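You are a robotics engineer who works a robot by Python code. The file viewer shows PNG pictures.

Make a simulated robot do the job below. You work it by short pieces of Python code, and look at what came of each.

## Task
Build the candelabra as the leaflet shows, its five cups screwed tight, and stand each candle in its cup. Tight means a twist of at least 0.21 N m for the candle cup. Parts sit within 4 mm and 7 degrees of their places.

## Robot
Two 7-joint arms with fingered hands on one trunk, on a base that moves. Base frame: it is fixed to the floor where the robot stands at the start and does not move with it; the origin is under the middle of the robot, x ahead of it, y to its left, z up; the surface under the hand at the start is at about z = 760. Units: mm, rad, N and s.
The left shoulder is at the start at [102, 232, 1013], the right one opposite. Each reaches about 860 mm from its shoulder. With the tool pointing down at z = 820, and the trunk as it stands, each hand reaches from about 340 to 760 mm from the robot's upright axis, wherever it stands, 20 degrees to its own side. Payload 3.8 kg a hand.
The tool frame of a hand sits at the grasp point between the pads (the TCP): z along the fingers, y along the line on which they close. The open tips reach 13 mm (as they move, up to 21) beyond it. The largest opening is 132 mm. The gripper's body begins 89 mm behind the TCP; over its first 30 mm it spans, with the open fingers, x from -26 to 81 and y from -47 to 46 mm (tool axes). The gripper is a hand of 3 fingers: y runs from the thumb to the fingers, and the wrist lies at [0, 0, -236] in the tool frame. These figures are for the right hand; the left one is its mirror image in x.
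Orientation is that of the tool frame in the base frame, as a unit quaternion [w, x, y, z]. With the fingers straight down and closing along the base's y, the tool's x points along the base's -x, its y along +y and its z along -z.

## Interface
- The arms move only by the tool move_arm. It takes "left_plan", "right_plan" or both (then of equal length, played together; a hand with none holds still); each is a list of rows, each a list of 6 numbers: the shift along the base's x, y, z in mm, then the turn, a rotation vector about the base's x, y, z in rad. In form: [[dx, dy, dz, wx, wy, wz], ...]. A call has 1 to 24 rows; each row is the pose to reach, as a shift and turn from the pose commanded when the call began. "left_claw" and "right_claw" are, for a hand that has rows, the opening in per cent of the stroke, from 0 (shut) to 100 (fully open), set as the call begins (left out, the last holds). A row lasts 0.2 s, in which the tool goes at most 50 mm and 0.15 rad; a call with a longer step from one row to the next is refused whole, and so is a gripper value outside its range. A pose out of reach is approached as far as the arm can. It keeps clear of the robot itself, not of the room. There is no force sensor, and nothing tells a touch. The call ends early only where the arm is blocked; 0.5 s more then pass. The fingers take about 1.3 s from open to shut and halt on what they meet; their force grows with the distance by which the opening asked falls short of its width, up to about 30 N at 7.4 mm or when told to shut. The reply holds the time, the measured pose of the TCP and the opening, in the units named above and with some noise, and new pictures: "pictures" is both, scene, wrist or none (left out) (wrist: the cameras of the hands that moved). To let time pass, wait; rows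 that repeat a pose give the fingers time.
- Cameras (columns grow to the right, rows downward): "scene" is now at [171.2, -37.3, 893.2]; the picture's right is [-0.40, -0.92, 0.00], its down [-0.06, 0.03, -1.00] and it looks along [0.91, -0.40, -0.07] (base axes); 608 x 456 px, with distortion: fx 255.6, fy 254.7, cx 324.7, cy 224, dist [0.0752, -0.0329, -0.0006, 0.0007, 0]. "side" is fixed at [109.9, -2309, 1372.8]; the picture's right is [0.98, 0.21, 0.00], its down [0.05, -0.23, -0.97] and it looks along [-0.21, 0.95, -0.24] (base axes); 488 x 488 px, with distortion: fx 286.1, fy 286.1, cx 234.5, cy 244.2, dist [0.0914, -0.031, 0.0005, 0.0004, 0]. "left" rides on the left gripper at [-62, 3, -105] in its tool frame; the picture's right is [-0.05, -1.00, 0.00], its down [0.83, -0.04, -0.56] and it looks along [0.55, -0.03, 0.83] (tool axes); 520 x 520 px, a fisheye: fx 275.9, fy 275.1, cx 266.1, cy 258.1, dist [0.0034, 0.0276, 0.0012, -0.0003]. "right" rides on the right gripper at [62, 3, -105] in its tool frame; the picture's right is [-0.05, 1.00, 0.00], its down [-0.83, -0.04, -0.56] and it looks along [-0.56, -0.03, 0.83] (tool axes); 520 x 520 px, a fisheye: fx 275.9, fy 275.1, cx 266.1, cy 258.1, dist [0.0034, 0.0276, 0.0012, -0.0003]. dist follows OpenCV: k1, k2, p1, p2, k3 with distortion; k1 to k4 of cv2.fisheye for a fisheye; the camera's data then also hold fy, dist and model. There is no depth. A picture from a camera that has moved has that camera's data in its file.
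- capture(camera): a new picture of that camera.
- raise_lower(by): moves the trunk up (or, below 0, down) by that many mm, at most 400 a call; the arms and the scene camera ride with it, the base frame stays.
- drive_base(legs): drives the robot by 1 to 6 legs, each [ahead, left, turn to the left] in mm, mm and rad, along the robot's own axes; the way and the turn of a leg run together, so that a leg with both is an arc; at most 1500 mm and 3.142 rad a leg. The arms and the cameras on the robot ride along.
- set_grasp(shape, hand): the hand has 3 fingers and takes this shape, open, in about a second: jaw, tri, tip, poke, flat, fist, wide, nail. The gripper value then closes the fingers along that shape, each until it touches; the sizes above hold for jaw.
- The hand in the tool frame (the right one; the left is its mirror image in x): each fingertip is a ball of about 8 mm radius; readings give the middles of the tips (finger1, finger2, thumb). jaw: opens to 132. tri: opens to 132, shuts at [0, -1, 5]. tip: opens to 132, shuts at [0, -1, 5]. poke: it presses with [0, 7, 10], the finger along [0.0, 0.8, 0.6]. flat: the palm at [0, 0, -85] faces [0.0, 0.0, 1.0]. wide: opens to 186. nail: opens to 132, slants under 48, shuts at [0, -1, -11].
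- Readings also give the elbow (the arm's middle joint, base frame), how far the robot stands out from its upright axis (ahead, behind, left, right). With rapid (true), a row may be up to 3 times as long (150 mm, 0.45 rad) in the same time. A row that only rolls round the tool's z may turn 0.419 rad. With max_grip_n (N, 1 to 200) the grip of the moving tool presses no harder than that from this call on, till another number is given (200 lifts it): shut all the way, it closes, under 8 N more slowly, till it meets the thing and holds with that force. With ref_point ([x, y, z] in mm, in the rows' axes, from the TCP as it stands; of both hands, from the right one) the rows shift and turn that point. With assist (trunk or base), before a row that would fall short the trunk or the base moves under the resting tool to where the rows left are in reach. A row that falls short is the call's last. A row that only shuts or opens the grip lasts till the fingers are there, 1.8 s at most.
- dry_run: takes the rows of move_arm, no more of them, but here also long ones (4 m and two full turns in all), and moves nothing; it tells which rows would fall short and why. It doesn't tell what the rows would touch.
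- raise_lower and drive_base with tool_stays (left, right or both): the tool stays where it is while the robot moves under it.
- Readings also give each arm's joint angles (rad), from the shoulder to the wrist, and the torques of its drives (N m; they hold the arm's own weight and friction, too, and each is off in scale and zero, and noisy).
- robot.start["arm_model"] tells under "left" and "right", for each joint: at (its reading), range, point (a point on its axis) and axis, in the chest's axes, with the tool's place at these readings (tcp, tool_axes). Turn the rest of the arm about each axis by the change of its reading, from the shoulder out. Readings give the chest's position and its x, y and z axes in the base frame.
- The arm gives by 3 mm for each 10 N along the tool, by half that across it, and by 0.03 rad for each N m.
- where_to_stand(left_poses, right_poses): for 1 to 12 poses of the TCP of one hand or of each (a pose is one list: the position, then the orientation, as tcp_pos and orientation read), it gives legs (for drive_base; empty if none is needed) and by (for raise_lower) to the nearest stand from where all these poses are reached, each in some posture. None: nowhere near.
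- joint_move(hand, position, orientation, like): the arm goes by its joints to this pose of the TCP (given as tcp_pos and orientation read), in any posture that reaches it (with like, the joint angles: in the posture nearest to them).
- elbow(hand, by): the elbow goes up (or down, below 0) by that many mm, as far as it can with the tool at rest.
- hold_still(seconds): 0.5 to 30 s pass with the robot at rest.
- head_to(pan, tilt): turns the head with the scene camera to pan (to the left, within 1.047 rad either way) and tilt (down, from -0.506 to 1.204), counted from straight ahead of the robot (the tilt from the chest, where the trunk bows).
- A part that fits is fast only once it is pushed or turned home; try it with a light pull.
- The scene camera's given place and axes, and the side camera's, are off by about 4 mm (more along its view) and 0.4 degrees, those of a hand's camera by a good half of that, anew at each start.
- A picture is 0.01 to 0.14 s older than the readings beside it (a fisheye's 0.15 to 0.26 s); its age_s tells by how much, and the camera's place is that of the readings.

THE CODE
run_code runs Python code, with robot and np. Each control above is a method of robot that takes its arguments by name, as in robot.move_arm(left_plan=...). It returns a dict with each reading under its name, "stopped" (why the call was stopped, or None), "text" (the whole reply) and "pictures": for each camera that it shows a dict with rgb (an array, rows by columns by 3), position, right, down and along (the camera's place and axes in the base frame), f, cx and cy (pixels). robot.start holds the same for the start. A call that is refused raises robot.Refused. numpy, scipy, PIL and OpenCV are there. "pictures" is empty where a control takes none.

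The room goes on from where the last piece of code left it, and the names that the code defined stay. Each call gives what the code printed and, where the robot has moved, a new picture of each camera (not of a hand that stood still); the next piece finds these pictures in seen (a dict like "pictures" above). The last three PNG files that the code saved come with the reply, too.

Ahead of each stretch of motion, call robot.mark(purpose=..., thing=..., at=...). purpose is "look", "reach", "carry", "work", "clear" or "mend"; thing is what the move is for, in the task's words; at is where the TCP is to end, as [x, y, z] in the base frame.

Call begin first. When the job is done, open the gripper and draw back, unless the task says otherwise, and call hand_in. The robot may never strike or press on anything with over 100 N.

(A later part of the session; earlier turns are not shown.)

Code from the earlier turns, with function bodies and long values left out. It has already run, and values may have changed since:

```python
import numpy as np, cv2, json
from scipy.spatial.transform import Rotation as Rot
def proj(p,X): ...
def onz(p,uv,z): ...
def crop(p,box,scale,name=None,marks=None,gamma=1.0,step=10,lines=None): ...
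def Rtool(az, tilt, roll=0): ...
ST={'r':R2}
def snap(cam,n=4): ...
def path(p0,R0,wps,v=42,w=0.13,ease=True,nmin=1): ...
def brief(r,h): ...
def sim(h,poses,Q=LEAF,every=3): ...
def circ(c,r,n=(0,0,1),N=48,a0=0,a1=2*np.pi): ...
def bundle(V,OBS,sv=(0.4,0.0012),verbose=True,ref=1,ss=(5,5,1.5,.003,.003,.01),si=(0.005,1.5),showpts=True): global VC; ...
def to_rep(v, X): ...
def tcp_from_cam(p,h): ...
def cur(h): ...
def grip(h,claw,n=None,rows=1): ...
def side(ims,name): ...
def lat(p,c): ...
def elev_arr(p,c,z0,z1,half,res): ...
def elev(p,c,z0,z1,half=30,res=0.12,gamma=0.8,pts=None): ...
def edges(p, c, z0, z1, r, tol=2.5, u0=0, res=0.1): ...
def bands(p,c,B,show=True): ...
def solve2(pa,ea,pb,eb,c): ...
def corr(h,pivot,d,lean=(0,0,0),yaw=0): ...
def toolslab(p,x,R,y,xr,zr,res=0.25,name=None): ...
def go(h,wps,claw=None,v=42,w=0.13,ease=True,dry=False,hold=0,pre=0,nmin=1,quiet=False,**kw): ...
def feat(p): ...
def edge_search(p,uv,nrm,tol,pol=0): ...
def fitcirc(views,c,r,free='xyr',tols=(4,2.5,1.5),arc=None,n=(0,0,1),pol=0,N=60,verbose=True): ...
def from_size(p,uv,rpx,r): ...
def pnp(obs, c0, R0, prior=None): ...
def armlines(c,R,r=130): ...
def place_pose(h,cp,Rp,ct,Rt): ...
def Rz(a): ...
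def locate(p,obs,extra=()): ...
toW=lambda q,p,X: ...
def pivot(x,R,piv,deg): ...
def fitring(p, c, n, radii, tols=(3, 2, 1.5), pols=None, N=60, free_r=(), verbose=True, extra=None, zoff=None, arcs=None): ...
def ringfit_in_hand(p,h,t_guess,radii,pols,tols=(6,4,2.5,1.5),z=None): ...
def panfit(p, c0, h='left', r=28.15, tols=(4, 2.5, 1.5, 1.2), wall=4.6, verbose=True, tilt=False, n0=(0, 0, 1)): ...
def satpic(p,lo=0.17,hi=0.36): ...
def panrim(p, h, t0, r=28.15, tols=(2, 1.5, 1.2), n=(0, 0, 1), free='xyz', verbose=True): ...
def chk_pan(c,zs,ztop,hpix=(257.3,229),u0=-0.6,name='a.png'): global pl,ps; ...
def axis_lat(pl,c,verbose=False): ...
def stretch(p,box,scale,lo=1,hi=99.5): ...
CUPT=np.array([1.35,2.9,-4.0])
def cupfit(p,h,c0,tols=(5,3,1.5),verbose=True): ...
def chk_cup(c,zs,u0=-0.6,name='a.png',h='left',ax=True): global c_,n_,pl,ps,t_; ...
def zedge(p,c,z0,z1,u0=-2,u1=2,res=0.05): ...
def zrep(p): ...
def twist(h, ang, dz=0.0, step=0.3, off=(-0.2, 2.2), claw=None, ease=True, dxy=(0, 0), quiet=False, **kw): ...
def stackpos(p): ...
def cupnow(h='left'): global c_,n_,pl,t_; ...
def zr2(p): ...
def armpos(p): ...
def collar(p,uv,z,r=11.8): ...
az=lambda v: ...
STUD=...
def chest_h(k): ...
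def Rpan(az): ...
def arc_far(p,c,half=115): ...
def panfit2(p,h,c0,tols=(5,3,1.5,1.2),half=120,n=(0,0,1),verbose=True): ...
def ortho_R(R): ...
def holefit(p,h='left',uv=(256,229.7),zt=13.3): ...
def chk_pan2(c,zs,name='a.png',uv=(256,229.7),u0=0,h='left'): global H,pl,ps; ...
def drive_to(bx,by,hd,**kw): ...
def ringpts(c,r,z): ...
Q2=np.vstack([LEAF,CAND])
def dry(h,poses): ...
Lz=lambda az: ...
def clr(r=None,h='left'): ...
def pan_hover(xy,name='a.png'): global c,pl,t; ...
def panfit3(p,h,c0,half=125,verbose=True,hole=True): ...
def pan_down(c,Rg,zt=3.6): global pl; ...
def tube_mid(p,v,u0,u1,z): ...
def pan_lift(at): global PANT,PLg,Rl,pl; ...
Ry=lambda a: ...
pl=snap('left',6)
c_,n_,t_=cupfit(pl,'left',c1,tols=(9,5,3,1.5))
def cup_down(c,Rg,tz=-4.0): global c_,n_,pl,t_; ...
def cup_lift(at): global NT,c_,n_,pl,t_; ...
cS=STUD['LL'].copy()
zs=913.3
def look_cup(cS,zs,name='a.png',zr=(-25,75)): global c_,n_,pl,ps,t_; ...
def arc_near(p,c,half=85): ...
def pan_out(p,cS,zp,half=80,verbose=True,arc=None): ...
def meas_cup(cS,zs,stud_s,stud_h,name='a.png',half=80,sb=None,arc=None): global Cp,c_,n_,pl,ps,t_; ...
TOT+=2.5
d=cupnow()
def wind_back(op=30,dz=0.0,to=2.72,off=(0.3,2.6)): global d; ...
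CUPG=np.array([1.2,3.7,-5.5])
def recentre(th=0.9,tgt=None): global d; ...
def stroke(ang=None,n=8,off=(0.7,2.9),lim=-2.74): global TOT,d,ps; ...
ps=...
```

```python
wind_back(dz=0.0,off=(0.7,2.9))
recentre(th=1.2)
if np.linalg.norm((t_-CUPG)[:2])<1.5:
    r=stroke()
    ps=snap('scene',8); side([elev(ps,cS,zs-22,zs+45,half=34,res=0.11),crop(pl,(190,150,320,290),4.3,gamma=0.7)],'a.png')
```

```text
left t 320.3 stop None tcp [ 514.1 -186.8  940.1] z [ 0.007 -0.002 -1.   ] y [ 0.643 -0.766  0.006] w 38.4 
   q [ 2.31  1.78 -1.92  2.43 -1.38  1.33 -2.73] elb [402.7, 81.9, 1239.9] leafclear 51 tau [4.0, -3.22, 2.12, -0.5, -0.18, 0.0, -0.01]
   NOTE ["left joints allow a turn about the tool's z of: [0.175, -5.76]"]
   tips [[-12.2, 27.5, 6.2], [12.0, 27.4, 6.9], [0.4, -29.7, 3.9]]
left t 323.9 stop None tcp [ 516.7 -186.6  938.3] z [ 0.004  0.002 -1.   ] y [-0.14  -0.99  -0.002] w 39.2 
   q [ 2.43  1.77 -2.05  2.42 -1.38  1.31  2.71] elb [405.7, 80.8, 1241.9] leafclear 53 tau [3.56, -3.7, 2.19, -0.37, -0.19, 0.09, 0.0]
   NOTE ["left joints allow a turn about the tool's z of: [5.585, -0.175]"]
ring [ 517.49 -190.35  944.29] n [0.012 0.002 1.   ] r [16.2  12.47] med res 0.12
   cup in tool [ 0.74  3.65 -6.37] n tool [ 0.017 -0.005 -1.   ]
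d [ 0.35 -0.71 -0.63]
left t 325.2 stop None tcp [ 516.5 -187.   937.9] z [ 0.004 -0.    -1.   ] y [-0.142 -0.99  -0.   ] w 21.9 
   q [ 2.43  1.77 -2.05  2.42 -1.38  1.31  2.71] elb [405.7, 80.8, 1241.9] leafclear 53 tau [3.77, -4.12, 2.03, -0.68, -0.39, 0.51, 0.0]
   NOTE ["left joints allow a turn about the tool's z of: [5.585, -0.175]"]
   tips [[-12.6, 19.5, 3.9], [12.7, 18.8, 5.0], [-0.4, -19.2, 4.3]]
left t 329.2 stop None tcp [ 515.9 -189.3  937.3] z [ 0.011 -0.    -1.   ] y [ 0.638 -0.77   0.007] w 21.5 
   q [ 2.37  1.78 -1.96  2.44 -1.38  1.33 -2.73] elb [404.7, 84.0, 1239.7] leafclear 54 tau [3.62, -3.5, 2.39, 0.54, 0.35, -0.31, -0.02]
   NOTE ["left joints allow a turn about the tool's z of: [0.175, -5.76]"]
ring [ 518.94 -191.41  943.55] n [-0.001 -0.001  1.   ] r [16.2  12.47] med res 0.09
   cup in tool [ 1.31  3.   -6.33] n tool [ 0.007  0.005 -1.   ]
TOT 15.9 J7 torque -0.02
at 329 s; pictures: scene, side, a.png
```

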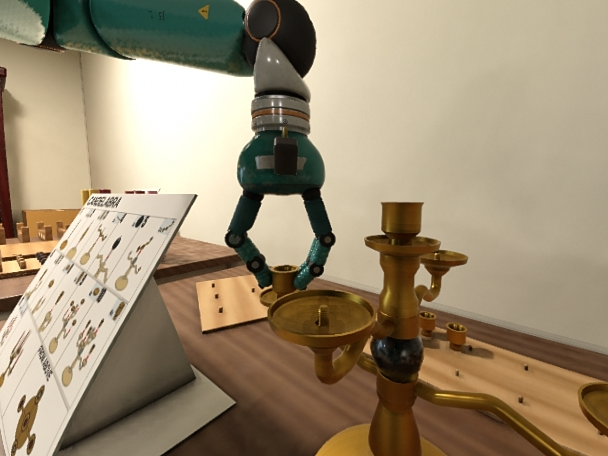

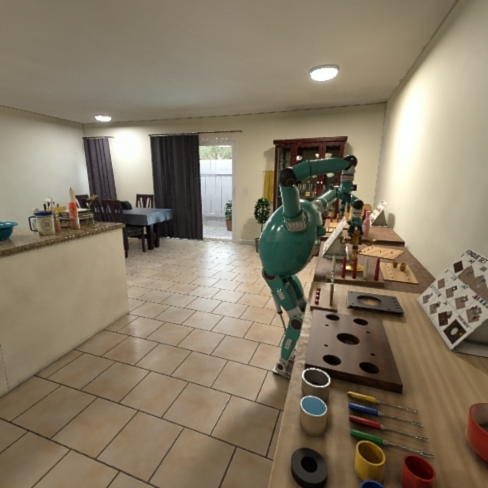

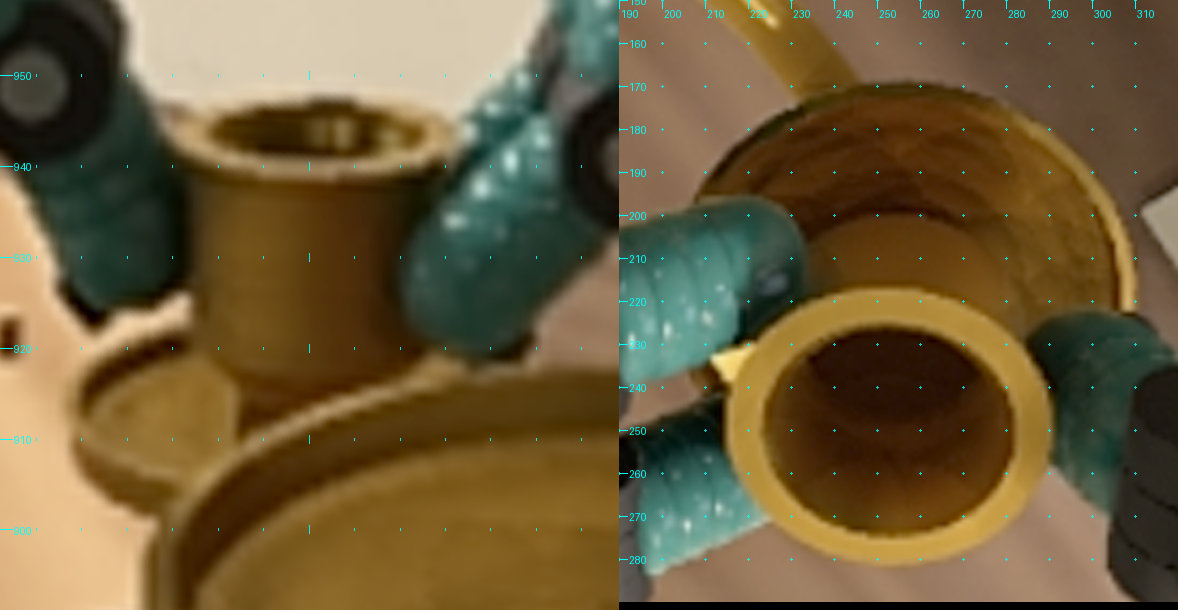

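```python
wind_back(dz=0.0,off=(0.7,2.9))
recentre(th=1.2)
def tq(n=4):
    return ST['r']['left_joint torques'][6]
def tighten(first=2.0,target=0.30,off=(0.7,2.9),n=28,lim=-2.76):
    # turns on in steps sized by the torque ramp; ends at the target or the wrist's limit
    global TOT
    r=grip('left',0,n)
    if r['left_width']>24: r=grip('left',0,n)
    ang=first
    while True:
        ang=min(ang,r['left_joint angles'][6]-lim)
        if ang<0.15: print('wrist limit'); return False
        r=twist('left',ang,dz=0.155*ang,off=off,step=0.3,quiet=True); TOT+=ang; T=-r['left_joint torques'][6]
        print('TOT %.1f J7 %.2f tau %s w %.1f'%(TOT,r['left_joint angles'][6],r['left_joint torques'],r['left_width']))
        if r['stopped']: return False
        if T>=target: return True
        ang=float(np.clip((target+0.03-max(T,0.05))/0.11,0.4,2.0))
if np.linalg.norm((t_-CUPG)[:2])<1.5:
    ok=tighten(first=2.6); print(ok); d=cupnow()
    ps=snap('scene',8); side([elev(ps,cS,zs-22,zs+45,half=34,res=0.11),crop(pl,(190,150,320,290),4.3,gamma=0.7)],'a.png')
```

```text
left t 330.4 stop None tcp [ 515.5 -188.   935.4] z [ 0.006  0.    -1.   ] y [ 0.643 -0.766  0.004] w 38.8 
   q [ 2.37  1.78 -1.96  2.44 -1.38  1.33 -2.72] elb [404.7, 84.0, 1239.7] leafclear 53 tau [3.69, -3.26, 2.09, -0.54, -0.18, 0.04, 0.0]
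   NOTE ["left joints allow a turn about the tool's z of: [0.175, -5.76]"]
   tips [[-12.0, 27.2, 6.6], [12.0, 29.3, 5.7], [0.3, -28.5, 3.9]]
left t 333.9 stop None tcp [ 517.7 -187.2  937.9] z [ 0.002 -0.002 -1.   ] y [-0.14  -0.99   0.002] w 39.6 
   q [ 2.4   1.77 -2.02  2.42 -1.38  1.31  2.7 ] elb [404.0, 83.9, 1244.3] leafclear 53 tau [3.9, -3.64, 2.29, -0.39, -0.07, -0.04, -0.05]
   NOTE ["left joints allow a turn about the tool's z of: [5.585, -0.175]"]
ring [ 517.91 -191.57  943.83] n [0.017 0.001 1.   ] r [16.2  12.47] med res 0.13
   cup in tool [ 1.06  3.18 -5.63] n tool [ 0.02  -0.001 -1.   ]
d [ 0.73 -0.29 -1.37]
left t 335.9 stop None tcp [ 517.6 -187.2  937.5] z [ 0.002 -0.002 -1.   ] y [-0.142 -0.99   0.002] w 23.0 
   q [ 2.4   1.77 -2.02  2.42 -1.38  1.31  2.7 ] elb [404.7, 81.7, 1244.9] leafclear 53 tau [5.22, -4.27, 3.19, -0.96, -0.18, -0.36, 0.01]
   NOTE ["left joints allow a turn about the tool's z of: [5.585, -0.175]"]
   tips [[-12.3, 17.8, 4.8], [11.7, 18.9, 3.1], [-0.5, -17.4, 3.3]]
TOT 18.5 J7 0.11 tau [5.45, -3.91, 3.38, -0.2, -0.05, -1.06, -0.06] w 21.8
TOT 20.5 J7 -1.87 tau [4.86, -5.14, 3.61, 0.56, 0.51, -1.23, -0.46] w 21.8
True
ring [ 521.09 -189.3   942.69] n [0.003 0.005 1.   ] r [16.2  12.47] med res 0.11
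   cup in tool [ 1.25  4.22 -5.88] n tool [ 0.005  0.007 -1.   ]
at 340 s; pictures: scene, left, side, a.png
```

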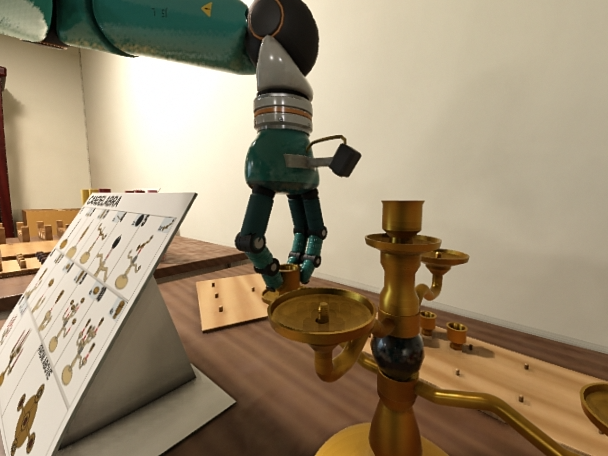

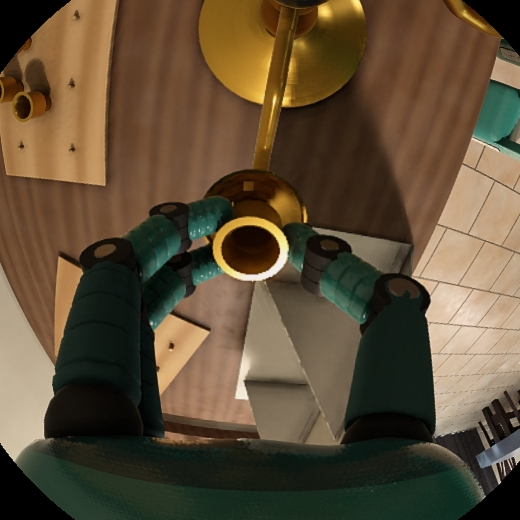

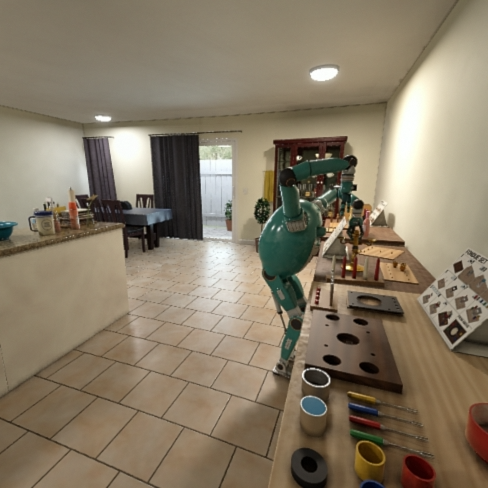

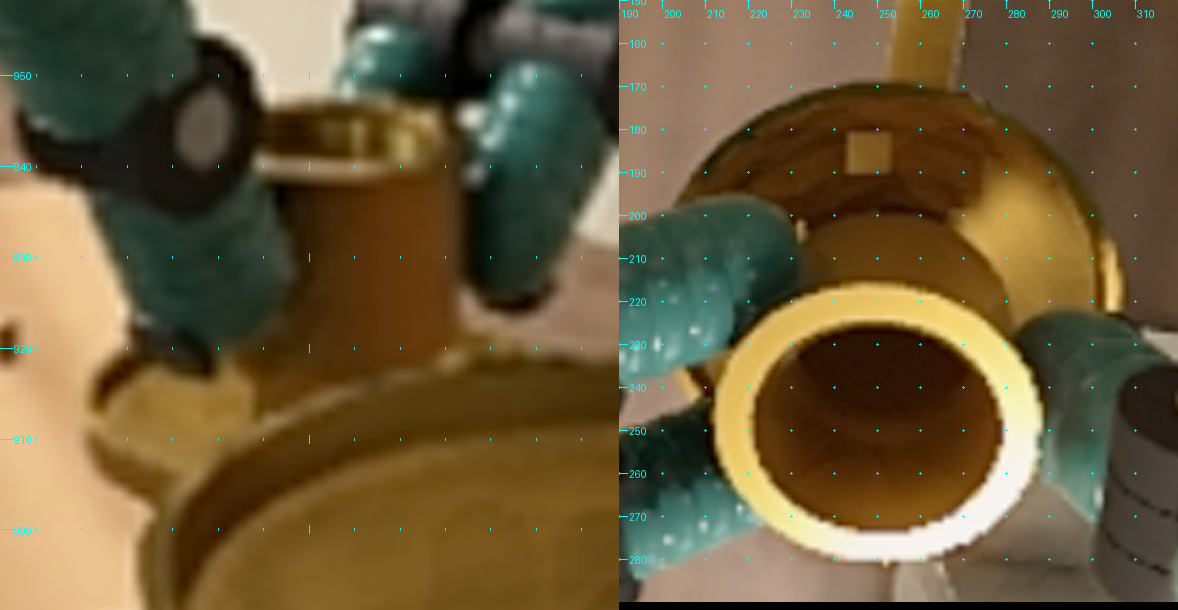

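```python
TQ={'centre':0.33,'LL':0.46}
robot.mark(purpose='clear',thing='candle cup',at=[519.,-192.,975.])
r=grip('left',35)
x,R=cur('left'); az0=np.degrees(np.arctan2(R[1,0],R[0,0])); az0=az0-360 if az0>0 else az0; print(az0)
r=go('left',[(x+[0,0,36],R)],v=16,nmin=3)
PL_a=snap('left',8); PS_a=snap('scene',8)
c4=np.array([763.,-267.,802.6]); Rg=Rtool(-60,0,180); pg=c4-Rg@CUPT
x,R=cur('left'); A=lambda f:Rtool(az0+(-60-az0)*f,0,180)
wps=[(np.array([570,-192,985.]),A(0.22)),(np.array([660,-215,960.]),A(0.5)),(np.array([735,-250,905.]),A(0.78)),(pg+[0,0,44],Rg)]
ps_=go('left',wps,w=0.14,dry=True); sim('left',ps_,Q=Q2,every=4)
```

```text
left t 341.8 stop None tcp [ 515.9 -191.9  937.9] z [ 0.003 -0.    -1.   ] y [ 0.999 -0.037  0.003] w 46.5 
   q [ 2.43  1.77 -2.02  2.43 -1.36  1.32 -1.88] elb [406.6, 79.7, 1242.6] leafclear 56 tau [3.79, -3.47, 2.1, -0.45, -0.2, 0.02, 0.02]
   NOTE ["left joints allow a turn about the tool's z of: [1.047, -4.887]"]
   tips [[-11.6, 31.1, 6.2], [11.4, 32.0, 3.7], [0.2, -32.1, 4.8]]
-272.01747815087583
left t 343.5 stop None tcp [ 514.9 -192.3  973. ] z [ 0.  0. -1.] y [ 0.999 -0.034  0.   ] w 46.5 
   q [ 2.48  1.79 -1.94  2.4  -1.26  1.42 -1.9 ] elb [401.2, 81.3, 1249.4] leafclear 66 tau [3.63, -4.72, 2.07, -0.63, -0.25, -0.04, 0.01]
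   NOTE ["left joints allow a turn about the tool's z of: [1.047, -4.887]"]
0 [ 519. -192.  975.] [ 2.48  1.78 -1.94  2.39 -1.26  1.42 -1.84] elb [ 402.   81. 1246.] clr 69 err 0.0 0.0
3 [ 546. -192.  983.] [ 2.49  1.74 -1.95  2.28 -1.24  1.43 -1.5 ] elb [ 411.   73. 1252.] clr 88 err 0.0 0.0
6 [ 577. -192.  985.] [ 2.48  1.69 -1.98  2.17 -1.23  1.41 -1.16] elb [ 423.   62. 1258.] clr 110 err 0.0 0.0
9 [ 613. -199.  977.] [ 2.45  1.59 -2.01  2.04 -1.22  1.37 -0.81] elb [ 443.   42. 1264.] clr 140 err 0.0 0.0
12 [ 649. -211.  964.] [ 2.41  1.48 -2.04  1.89 -1.2   1.31 -0.47] elb [ 467.   16. 1268.] clr 160 err 0.0 0.0
15 [ 683. -224.  949.] [ 2.37  1.37 -2.07  1.75 -1.17  1.25 -0.12] elb [ 489.  -12. 1268.] clr 154 err 0.0 0.0
18 [ 714. -240.  926.] [ 2.31  1.26 -2.1   1.61 -1.12  1.19  0.23] elb [ 511.  -44. 1262.] clr 146 err 0.0 0.0
21 [ 738. -252.  901.] [ 2.26  1.15 -2.14  1.48 -1.07  1.13  0.58] elb [ 528.  -72. 1251.] clr 138 err 0.0 0.0
24 [ 755. -260.  871.] [ 2.21  1.07 -2.18  1.38 -1.01  1.07  0.94] elb [ 542.  -95. 1236.] clr 130 err 0.0 0.0
27 [ 765. -264.  843.] [ 2.17  1.   -2.22  1.31 -0.96  1.01  1.23] elb [ 551. -113. 1222.] clr 123 err 0.0 0.0
28 rows every row is in reach
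0 [ 519. -192.  975.] [ 2.48  1.78 -1.94  2.39 -1.26  1.42 -1.84] elb [ 402.   81. 1246.] clr 69 err 0.0 0.0
4 [ 556. -192.  984.] [ 2.49  1.72 -1.96  2.25 -1.24  1.43 -1.38] elb [ 415.   70. 1254.] clr 85 err 0.0 0.0
8 [ 600. -196.  981.] [ 2.46  1.63 -2.    2.08 -1.23  1.39 -0.93] elb [ 436.   50. 1262.] clr 102 err 0.0 0.0
12 [ 649. -211.  964.] [ 2.41  1.48 -2.04  1.89 -1.2   1.31 -0.47] elb [ 467.   16. 1268.] clr 93 err 0.0 0.0
16 [ 694. -229.  942.] [ 2.35  1.33 -2.08  1.7  -1.15  1.23 -0.  ] elb [ 497.  -23. 1267.] clr 89 err 0.0 0.0
20 [ 731. -248.  909.] [ 2.28  1.18 -2.13  1.52 -1.08  1.15  0.46] elb [ 523.  -63. 1255.] clr 92 err 0.0 0.0
24 [ 755. -260.  871.] [ 2.21  1.07 -2.18  1.38 -1.01  1.07  0.94] elb [ 542.  -95. 1236.] clr 103 err 0.0 0.0
27 [ 765. -264.  843.] [ 2.17  1.   -2.22  1.31 -0.96  1.01  1.23] elb [ 551. -113. 1222.] clr 110 err 0.0 0.0
at 344 s; pictures: scene, left, side
```

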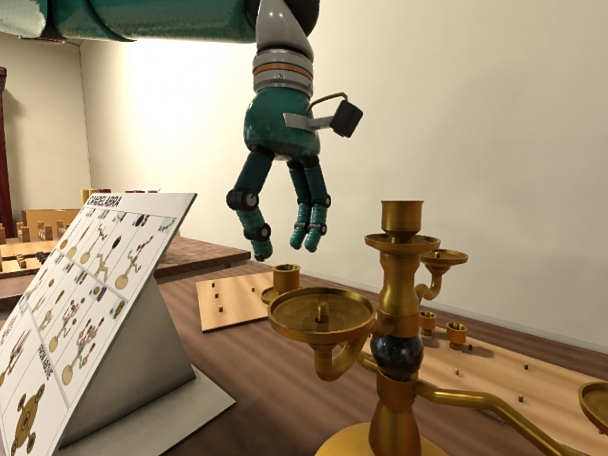

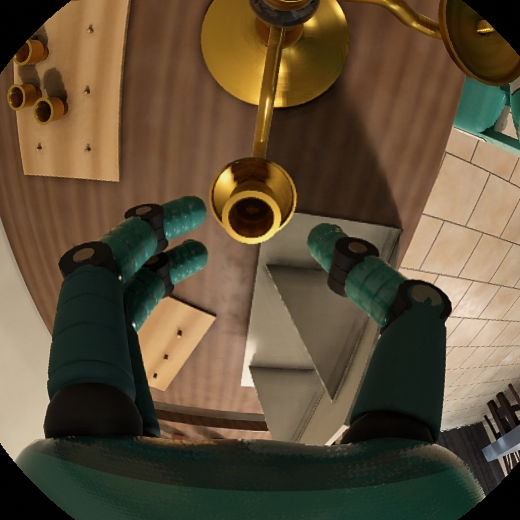

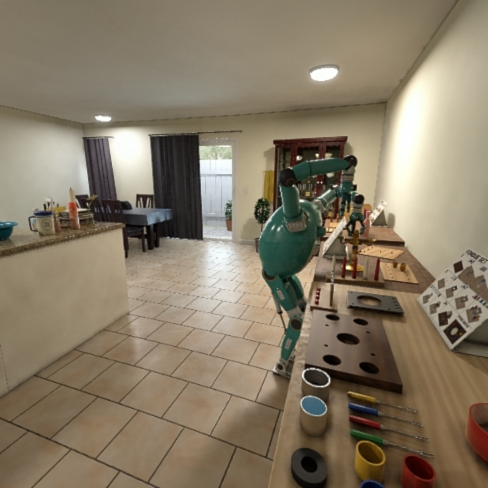

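```python
cL,_,_=cupfit(PL_a,'left',np.array([519,-190,942.5]),tols=(6,4,2,1.5))
Cf=fitcirc(PL_a,(500,-317,766.3),77.5,free='xy',tols=(5,3,1.5),arc=(-20,70))
print('LL rel',(cL-Cf[:3]).round(1),np.degrees(np.arctan2(*(cL-Cf[:3])[[1,0]])))
robot.mark(purpose='reach',thing='candle cup',at=[float(v) for v in pg])
r=go('left',wps,w=0.14,hold=3)
pl=snap('left',6)
c_,n_,t_=cupfit(pl,'left',c4,tols=(9,5,3,1.5))
u,v=proj(pl,c_); crop(pl,(u-80,v-60,u+80,v+80),4,'a.png',gamma=0.7,lines=[circ(c_,12.47,n_),circ(c_,16.2,n_)]); clr()
```

```text
ring [ 520.2  -189.14  941.12] n [-0.003  0.004  1.   ] r [16.2  12.47] med res 0.09
   cup in tool [ 3.59  5.37 31.49] n tool [ 0.004 -0.    -1.   ]
circle [ 504.17 -318.4   766.3    77.5 ] med res 0.06
LL rel [ 16.  129.3 174.8] 82.92982969215039
left t 350.2 stop None tcp [ 764.7 -264.   842.9] z [ 0.    -0.007 -1.   ] y [-0.866 -0.5    0.003] w 46.5 
   q [ 2.15  1.02 -2.18  1.31 -1.    1.03  1.24] elb [546.6, -106.1, 1219.5] leafclear 119 tau [13.81, 1.69, 1.63, -1.73, -0.22, 0.02, -0.05]
   NOTE ["left joints allow a turn about the tool's z of: [4.363, -1.92]"]
ring [ 761.43 -268.12  802.3 ] n [0.008 0.002 1.   ] r [16.2  12.47] med res 0.11
   cup in tool [ 2.17  4.72 39.5 ] n tool [ 0.007 -0.005 -1.   ]
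clear of candelabra 145 leaflet 119
at 350 s; pictures: scene, left, side, a.png
```

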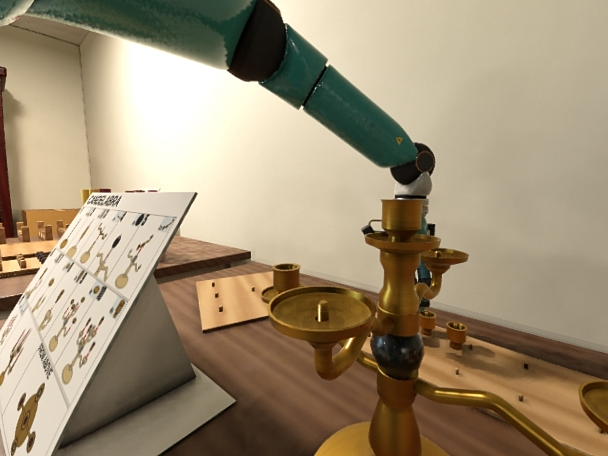

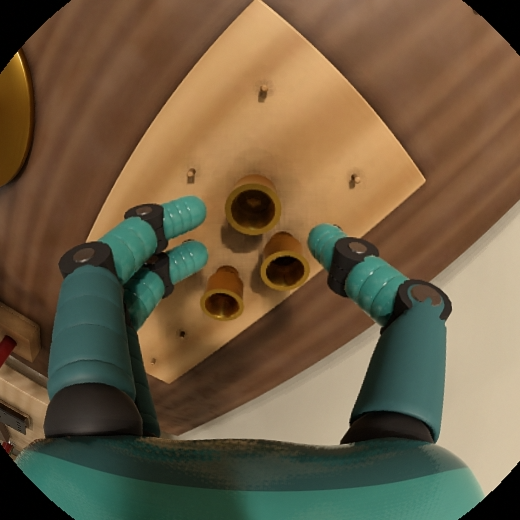

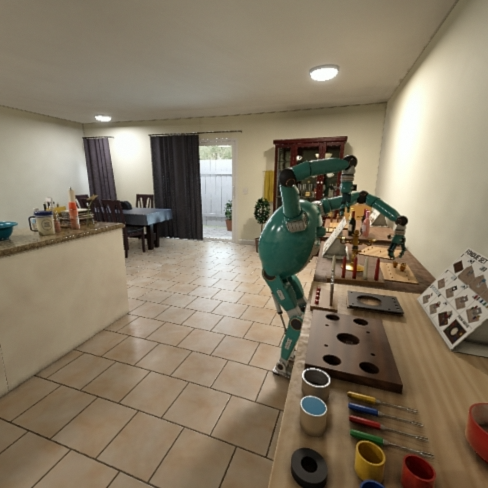

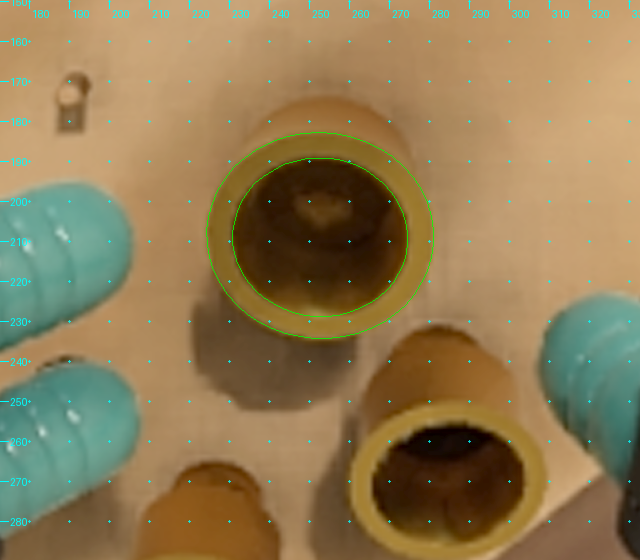

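```python
def rel(d,n=None,v=14,hold=1,fr=0.6,rv=(0,0,0),h='left',**kw):
    # relative move: sideways part done in the first share fr of the way
    d=np.array(d,float); n=n or max(int(np.ceil(np.linalg.norm(d)/v+0.6)),2); st=np.ones(n)
    if n>2: st[0]=0.7; st[-1]=0.55
    u=np.cumsum(st)/st.sum(); f=np.minimum(u/fr,1)
    rows=[[float(d[0]*b),float(d[1]*b),float(d[2]*a)]+[float(w*b) for w in rv] for a,b in zip(u,f)]; rows+=[rows[-1]]*hold
    r=robot.move_arm(**{h+'_plan':rows},**kw); ST['r']=r; brief(r,h); return r
def cup_down(tgt=(1.2,3.4,-4.5)):
    global pl,c_,n_,t_
    x,R=cur('left'); r=rel(R@(t_-np.array(tgt)))
    pl=snap('left',6); x,R=tcp_from_cam(pl,'left'); c_,n_,t_=cupfit(pl,'left',x+R@np.array(tgt),tols=(9,6,4,2,1.5))
    u,v=proj(pl,c_); crop(pl,(u-80,v-70,u+80,v+70),4,'a.png',gamma=0.7,lines=[circ(c_,12.47,n_),circ(c_,16.2,n_)]); clr()
cup_down()
```

```text
left t 351.5 stop None tcp [ 763.8 -263.7  798.3] z [ 0.    -0.007 -1.   ] y [-0.867 -0.498  0.003] w 46.5 
   q [ 2.06  0.98 -2.18  1.28 -1.01  0.96  1.25] elb [556.9, -114.6, 1193.0] leafclear 105 tau [13.7, 2.45, 1.23, -1.59, -0.26, -0.05, 0.05]
   NOTE ["left joints allow a turn about the tool's z of: [4.363, -1.92]"]
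ring [ 761.96 -267.89  803.94] n [ 0.016 -0.006  1.   ] r [16.2  12.47] med res 0.15
   cup in tool [ 2.46  4.06 -5.47] n tool [ 0.019 -0.008 -1.   ]
clear of candelabra 120 leaflet 105
at 352 s; pictures: scene, left, side, a.png
```

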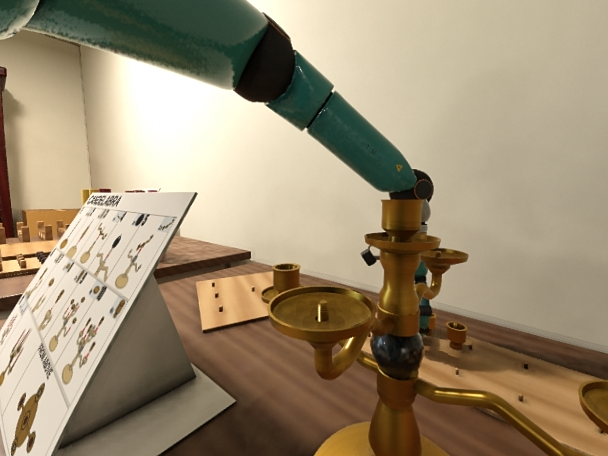

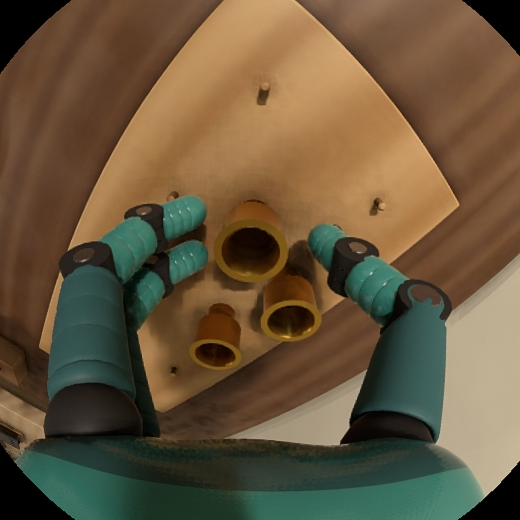

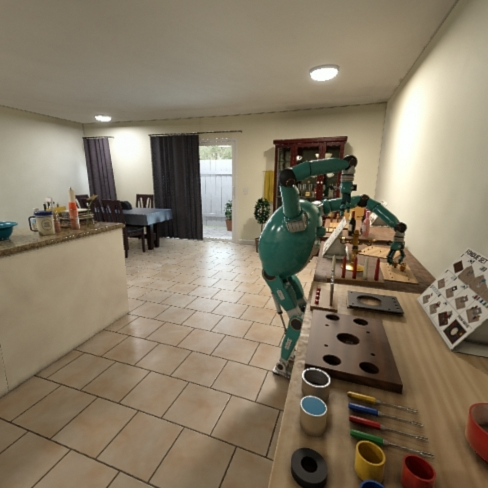

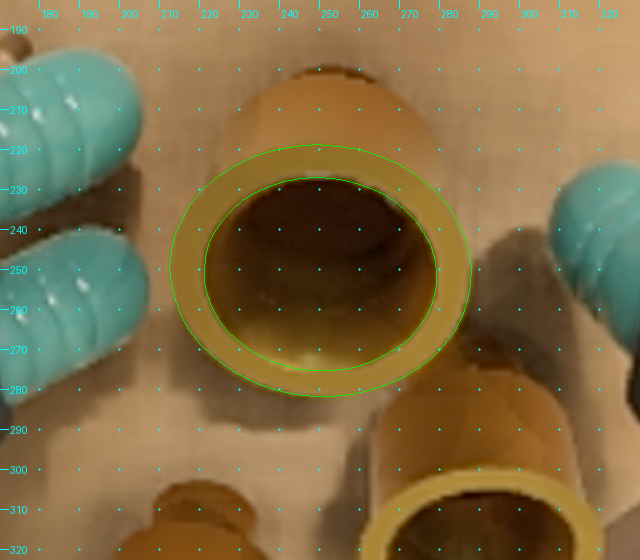

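```python
cup_lift(STUD['SF']+[0,0,35])
robot.mark(purpose='look',thing='far end of the short arm',at=[764.,-264.,820.])
r=robot.head_to(pan=0.15,tilt=0.2); ST['r']=r; print(r['head pan, tilt'])
ps=snap('scene',10); print(ps['position'])
side([elev(ps,STUD['SF'],935,1000,half=40,res=0.13),elev(ps,STUD['LR'],885,950,half=40,res=0.13)],'b.png')
```

```text
left t 353.0 stop None tcp [ 763.8 -263.5  798.6] z [ 0.    -0.007 -1.   ] y [-0.867 -0.498  0.003] w 22.9 
   q [ 2.06  0.98 -2.18  1.28 -1.01  0.96  1.25] elb [557.6, -111.4, 1191.4] leafclear 104 tau [13.47, 1.96, 1.35, -2.09, -0.23, -0.05, -0.02]
   NOTE ["left joints allow a turn about the tool's z of: [4.363, -1.92]"]
   tips [[-12.5, 16.7, 5.0], [12.3, 19.0, 5.0], [-0.2, -21.3, 3.8]]
left t 354.1 stop None tcp [ 763.8 -263.8  821.3] z [ 0.    -0.007 -1.   ] y [-0.866 -0.5    0.003] w 22.3 
   q [ 2.1   1.   -2.17  1.31 -1.01  0.99  1.25] elb [553.3, -106.9, 1207.5] leafclear 112 tau [13.39, 1.29, 1.8, -2.16, -0.13, 0.09, -0.03]
   NOTE ["left joints allow a turn about the tool's z of: [4.363, -1.92]"]
ring [ 762.93 -266.25  825.45] n [ 0.015 -0.012  1.   ] r [16.2  12.47] med res 0.13
   cup in tool [ 2.28  2.3  -5.71] n tool [ 0.023 -0.007 -1.   ]
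[0.15, 0.201]
[ 310.902 -430.161 1009.177]
at 356 s; pictures: scene, left, side, a.png, b.png
```

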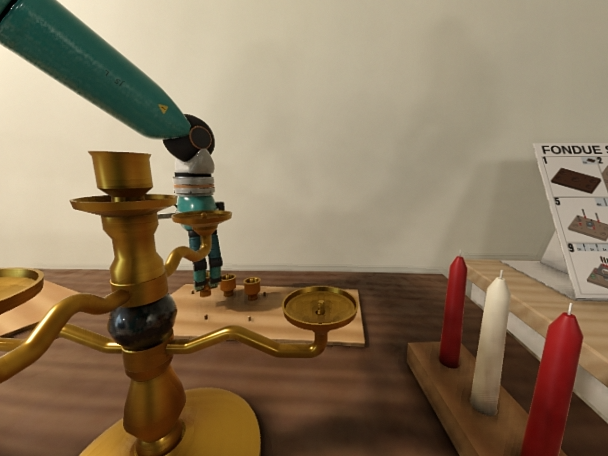

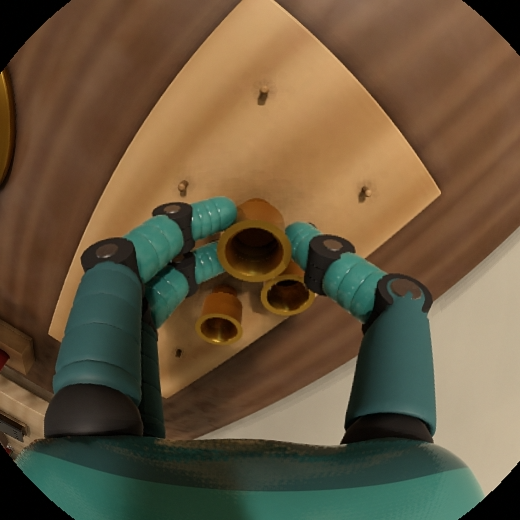

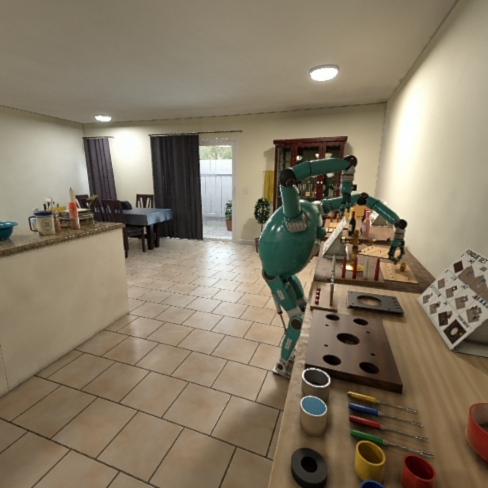

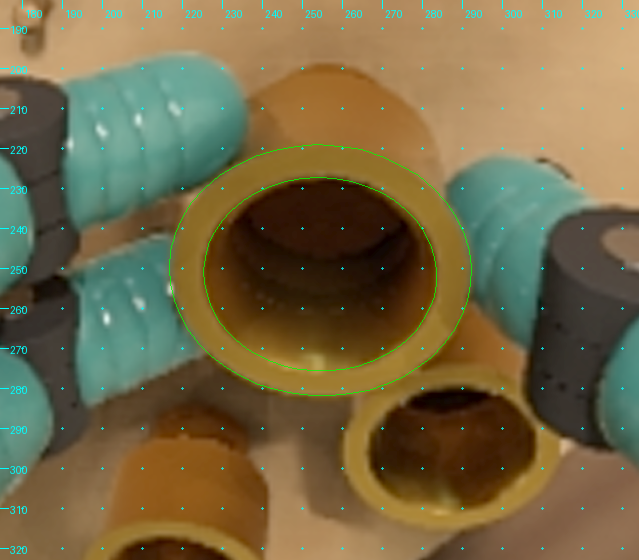

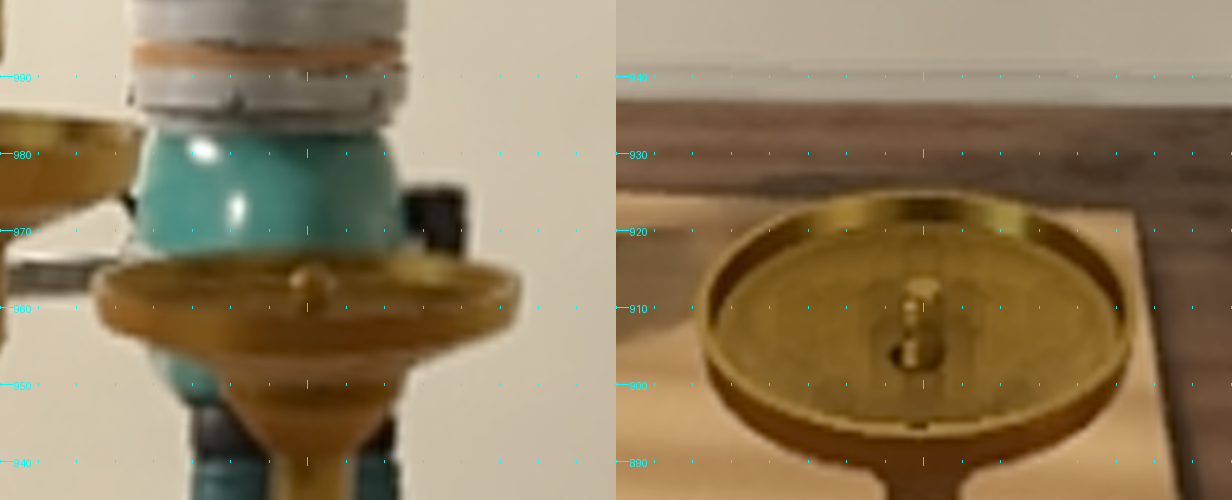

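```python
cS=STUD['SF']+lat(ps,STUD['SF'])*0.6; zs=964.3; PS_SF=ps
R1=Rtool(-35,0,180)
p1=np.r_[cS[:2],zs+20+37.4]-R1@t_
x,R=cur('left')
wps=[(x+[-8,-4,50],R),(np.array([715,-290,960.]),Rtool(-48,0,180)),(np.array([640,-321,1018.]),Rtool(-38,0,180)),(p1,R1)]
robot.mark(purpose='carry',thing='candle cup',at=[float(v) for v in p1-[0,0,28]])
sim('left',path(x,R,wps),Q=Q2,every=3)
r=go('left',wps,hold=4)
look_cup(cS,zs); clr()
```

```text
0 [ 761. -264.  840.] [ 2.15  1.02 -2.18  1.33 -1.01  1.02  1.26] elb [ 550. -105. 1217.] clr 107 err 0.0 0.0
3 [ 724. -285.  946.] [ 2.41  1.1  -2.2   1.51 -0.98  1.17  1.54] elb [ 520.  -91. 1283.] clr 88 err 0.0 0.0
6 [ 644. -320. 1018.] [ 2.66  1.14 -2.22  1.76 -0.93  1.23  1.95] elb [ 482.  -83. 1336.] clr 101 err 0.0 0.0
8 [ 590. -329. 1016.] [ 2.75  1.16 -2.23  1.96 -0.93  1.18  2.16] elb [ 466.  -75. 1350.] clr 69 err 0.0 0.0
left t 358.2 stop None tcp [ 589.6 -329.4 1018.5] z [-0.003  0.005 -1.   ] y [-0.574 -0.819 -0.003] w 20.6 
   q [ 2.64  1.2  -2.09  1.96 -1.    1.25  2.22] elb [476.2, -67.2, 1337.0] leafclear 187 tau [8.76, -2.31, 2.38, -2.36, -0.16, 0.08, -0.06]
   NOTE ["left joints allow a turn about the tool's z of: [5.411, -1.047]"]
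ring [ 589.79 -334.46 1022.52] n [ 0.038 -0.033  0.999] r [16.2  12.47] med res 0.14
   cup in tool [ 2.57  2.74 -5.45] n tool [ 0.047  0.003 -0.999]
tcp [ 589.25 -330.72 1017.08] zb 985.1 bottom [ 588.36 -333.21  985.17]
clear of candelabra 199 leaflet 187
at 358 s; pictures: scene, left, side, a.png
```

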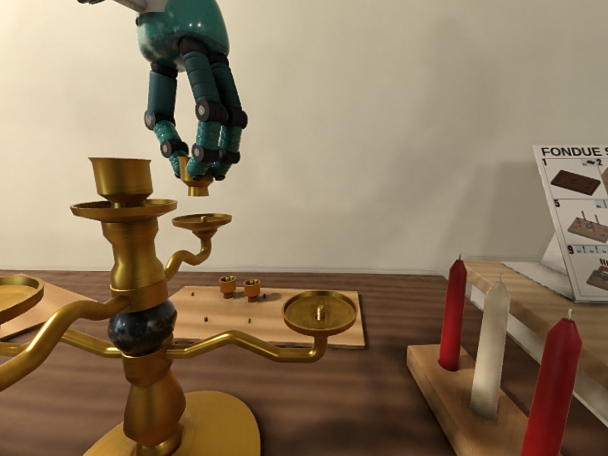

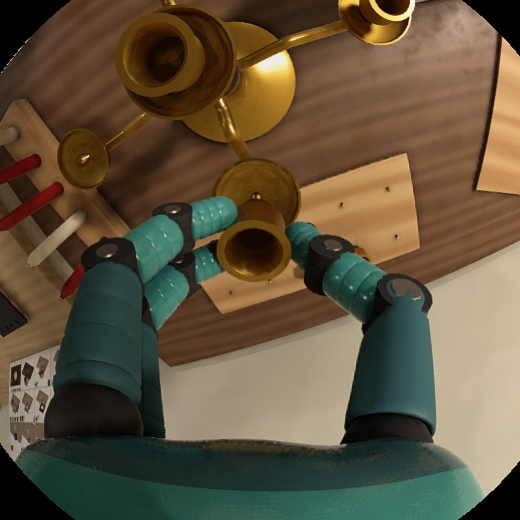

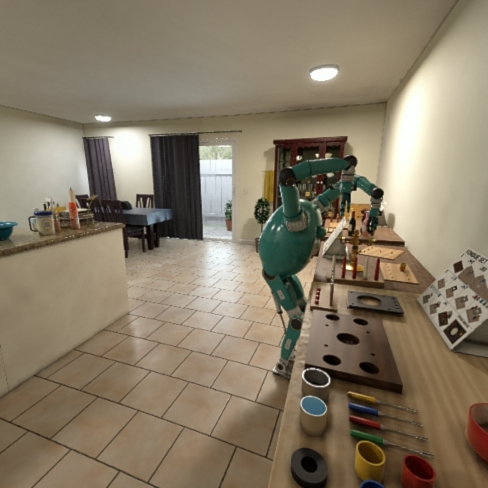

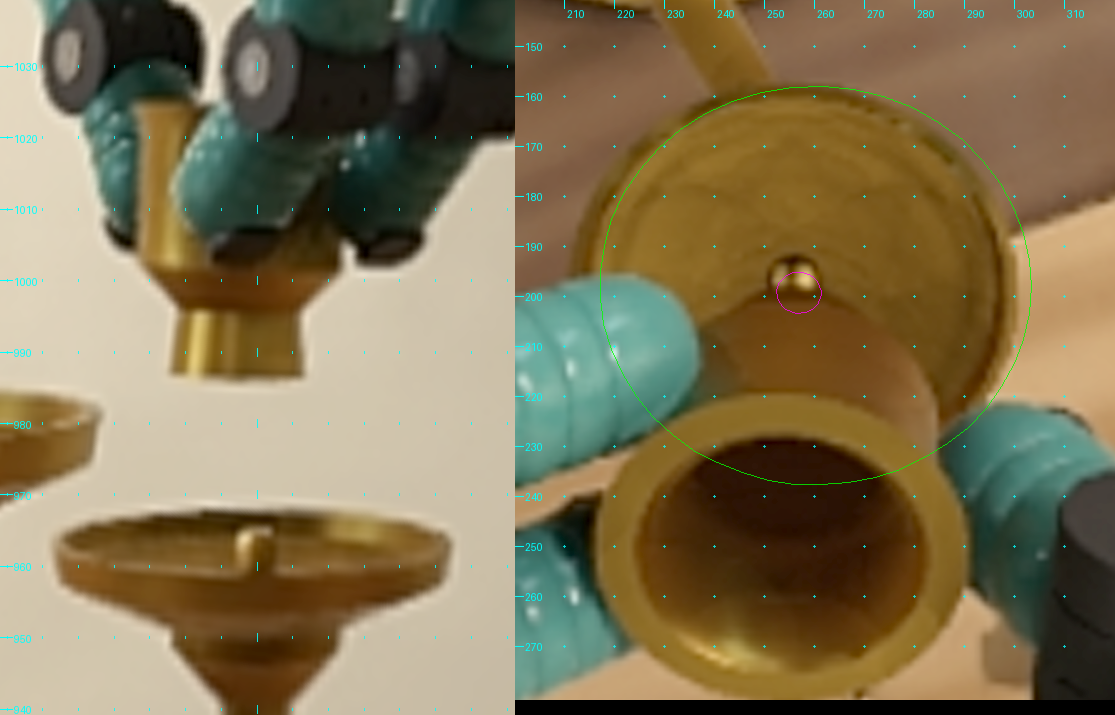

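```python
PLh=pl
C0=pan_out(PLh,cS,zs-3.3); u,v=proj(pl,np.r_[C0[:2],zs-6]); qs=stretch(pl,(u-10,v-8,u+10,v+8),1)
im2=crop(qs,(u-14,v-12,u+14,v+10),20,step=5,lines=[circ(np.r_[C0[:2],zs-9.8],3.5)])
o,pts=bands(ps,cS,[(961,964,2.6,1.0,-0.3),(988,991,9,2,-2.7),(992,995,8.7,2,-2.7),(1002.5,1004,14.2,2,-2.4)])
side([elev(ps,cS,950,1010,half=32,res=0.11,pts=pts),im2],'a.png')
```

```text
circle [ 590.61 -333.87  961.     26.8 ] med res 0.2
scene lat [ 0.33 -0.94  0.  ] z962:-0.02(r2.8) z990:-2.69(r9.2) z994:-2.66(r8.8) z1003:-1.65(r15.4)
at 358 s; pictures: a.png
```

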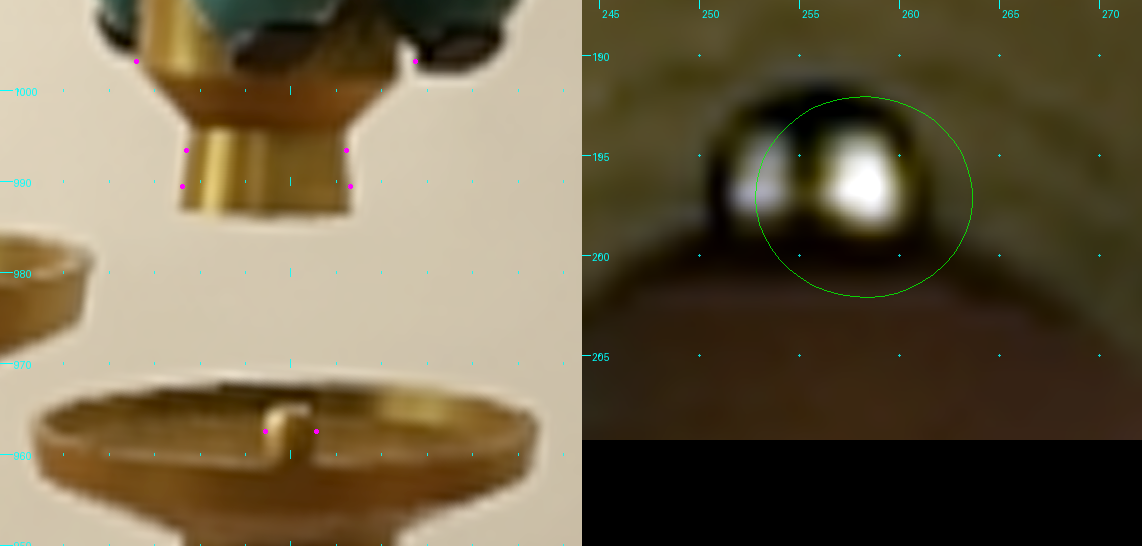

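```python
L=lat(pl,cS); st=onz(pl,(255.9,196.5),955.5); x,R=tcp_from_cam(pl,'left')
cS2=cS+solve2(ps,0.0,pl,L@(st-cS),cS); print(cS2, st)
C0=pan_out(PLh,cS2,zs-3.3); SH=L*(L@(st-C0[:3])); print('SH',L@SH)
bot=c_-37.4*n_; eh=L@(st-bot); d=solve2(ps,2.68,pl,eh,cS); print(eh,d)
cS=cS2
lean=R@np.array([0.022,0,0]); pn,Rn=corr('left',bot,d+[0,0,-18.5],lean=lean[:2])
x0,R0=cur('left'); pn=x0+(Rot.from_matrix(Rn@R0.T).apply(x-bot)-(x-bot))+d+[0,0,-18.5]
rv=Rot.from_rotvec(np.cross(np.array([lean[0],lean[1],1.]),[0,0,1.]))
dd=rv.apply(x-bot)-(x-bot)+d+[0,0,-18.5]; print(dd,rv.as_rotvec())
r=rel(dd,v=7,rv=rv.as_rotvec(),hold=2)
d=meas_cup(cS,zs,0.0,SH,sb=(961,963.5))
```

```text
[ 587.003 -333.191  951.5  ] [ 589.18  -334.669  955.5  ]
circle [ 590.24 -335.48  961.     28.3 ] med res 0.09
SH -0.0728181388156979
0.7461720684681522 [ 1.882 -2.179  0.   ]
[  1.308  -1.775 -18.523] [-0.013 -0.018  0.   ]
left t 359.5 stop None tcp [ 591.  -331.9  997.1] z [ 0.018 -0.01  -1.   ] y [-0.571 -0.821 -0.002] w 20.6 
   q [ 2.61  1.2  -2.1   2.   -1.05  1.18  2.25] elb [484.6, -65.4, 1328.8] leafclear 184 tau [9.15, -2.12, 2.6, -2.31, -0.09, -0.03, 0.02]
   NOTE ["left joints allow a turn about the tool's z of: [5.411, -0.873]"]
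ring [ 590.22 -335.34 1001.8 ] n [ 0.02  -0.024  1.   ] r [16.2  12.47] med res 0.16
   cup in tool [ 2.57  2.73 -5.46] n tool [ 0.048  0.003 -0.999]
scene lat [ 0.33 -0.94  0.  ] z969:-0.86(r8.9) z962:-0.05(r2.5)
circle [ 589.43 -334.88  961.     28.32] med res 0.09
tcp [ 589.76 -331.67  996.31] zb 964.4 err scene 0.81 err hand 0.26 -> d [ 0.5  -0.68  0.  ]  hand-only d [-0.7   0.18]
at 360 s; pictures: scene, left, side, a.png
```

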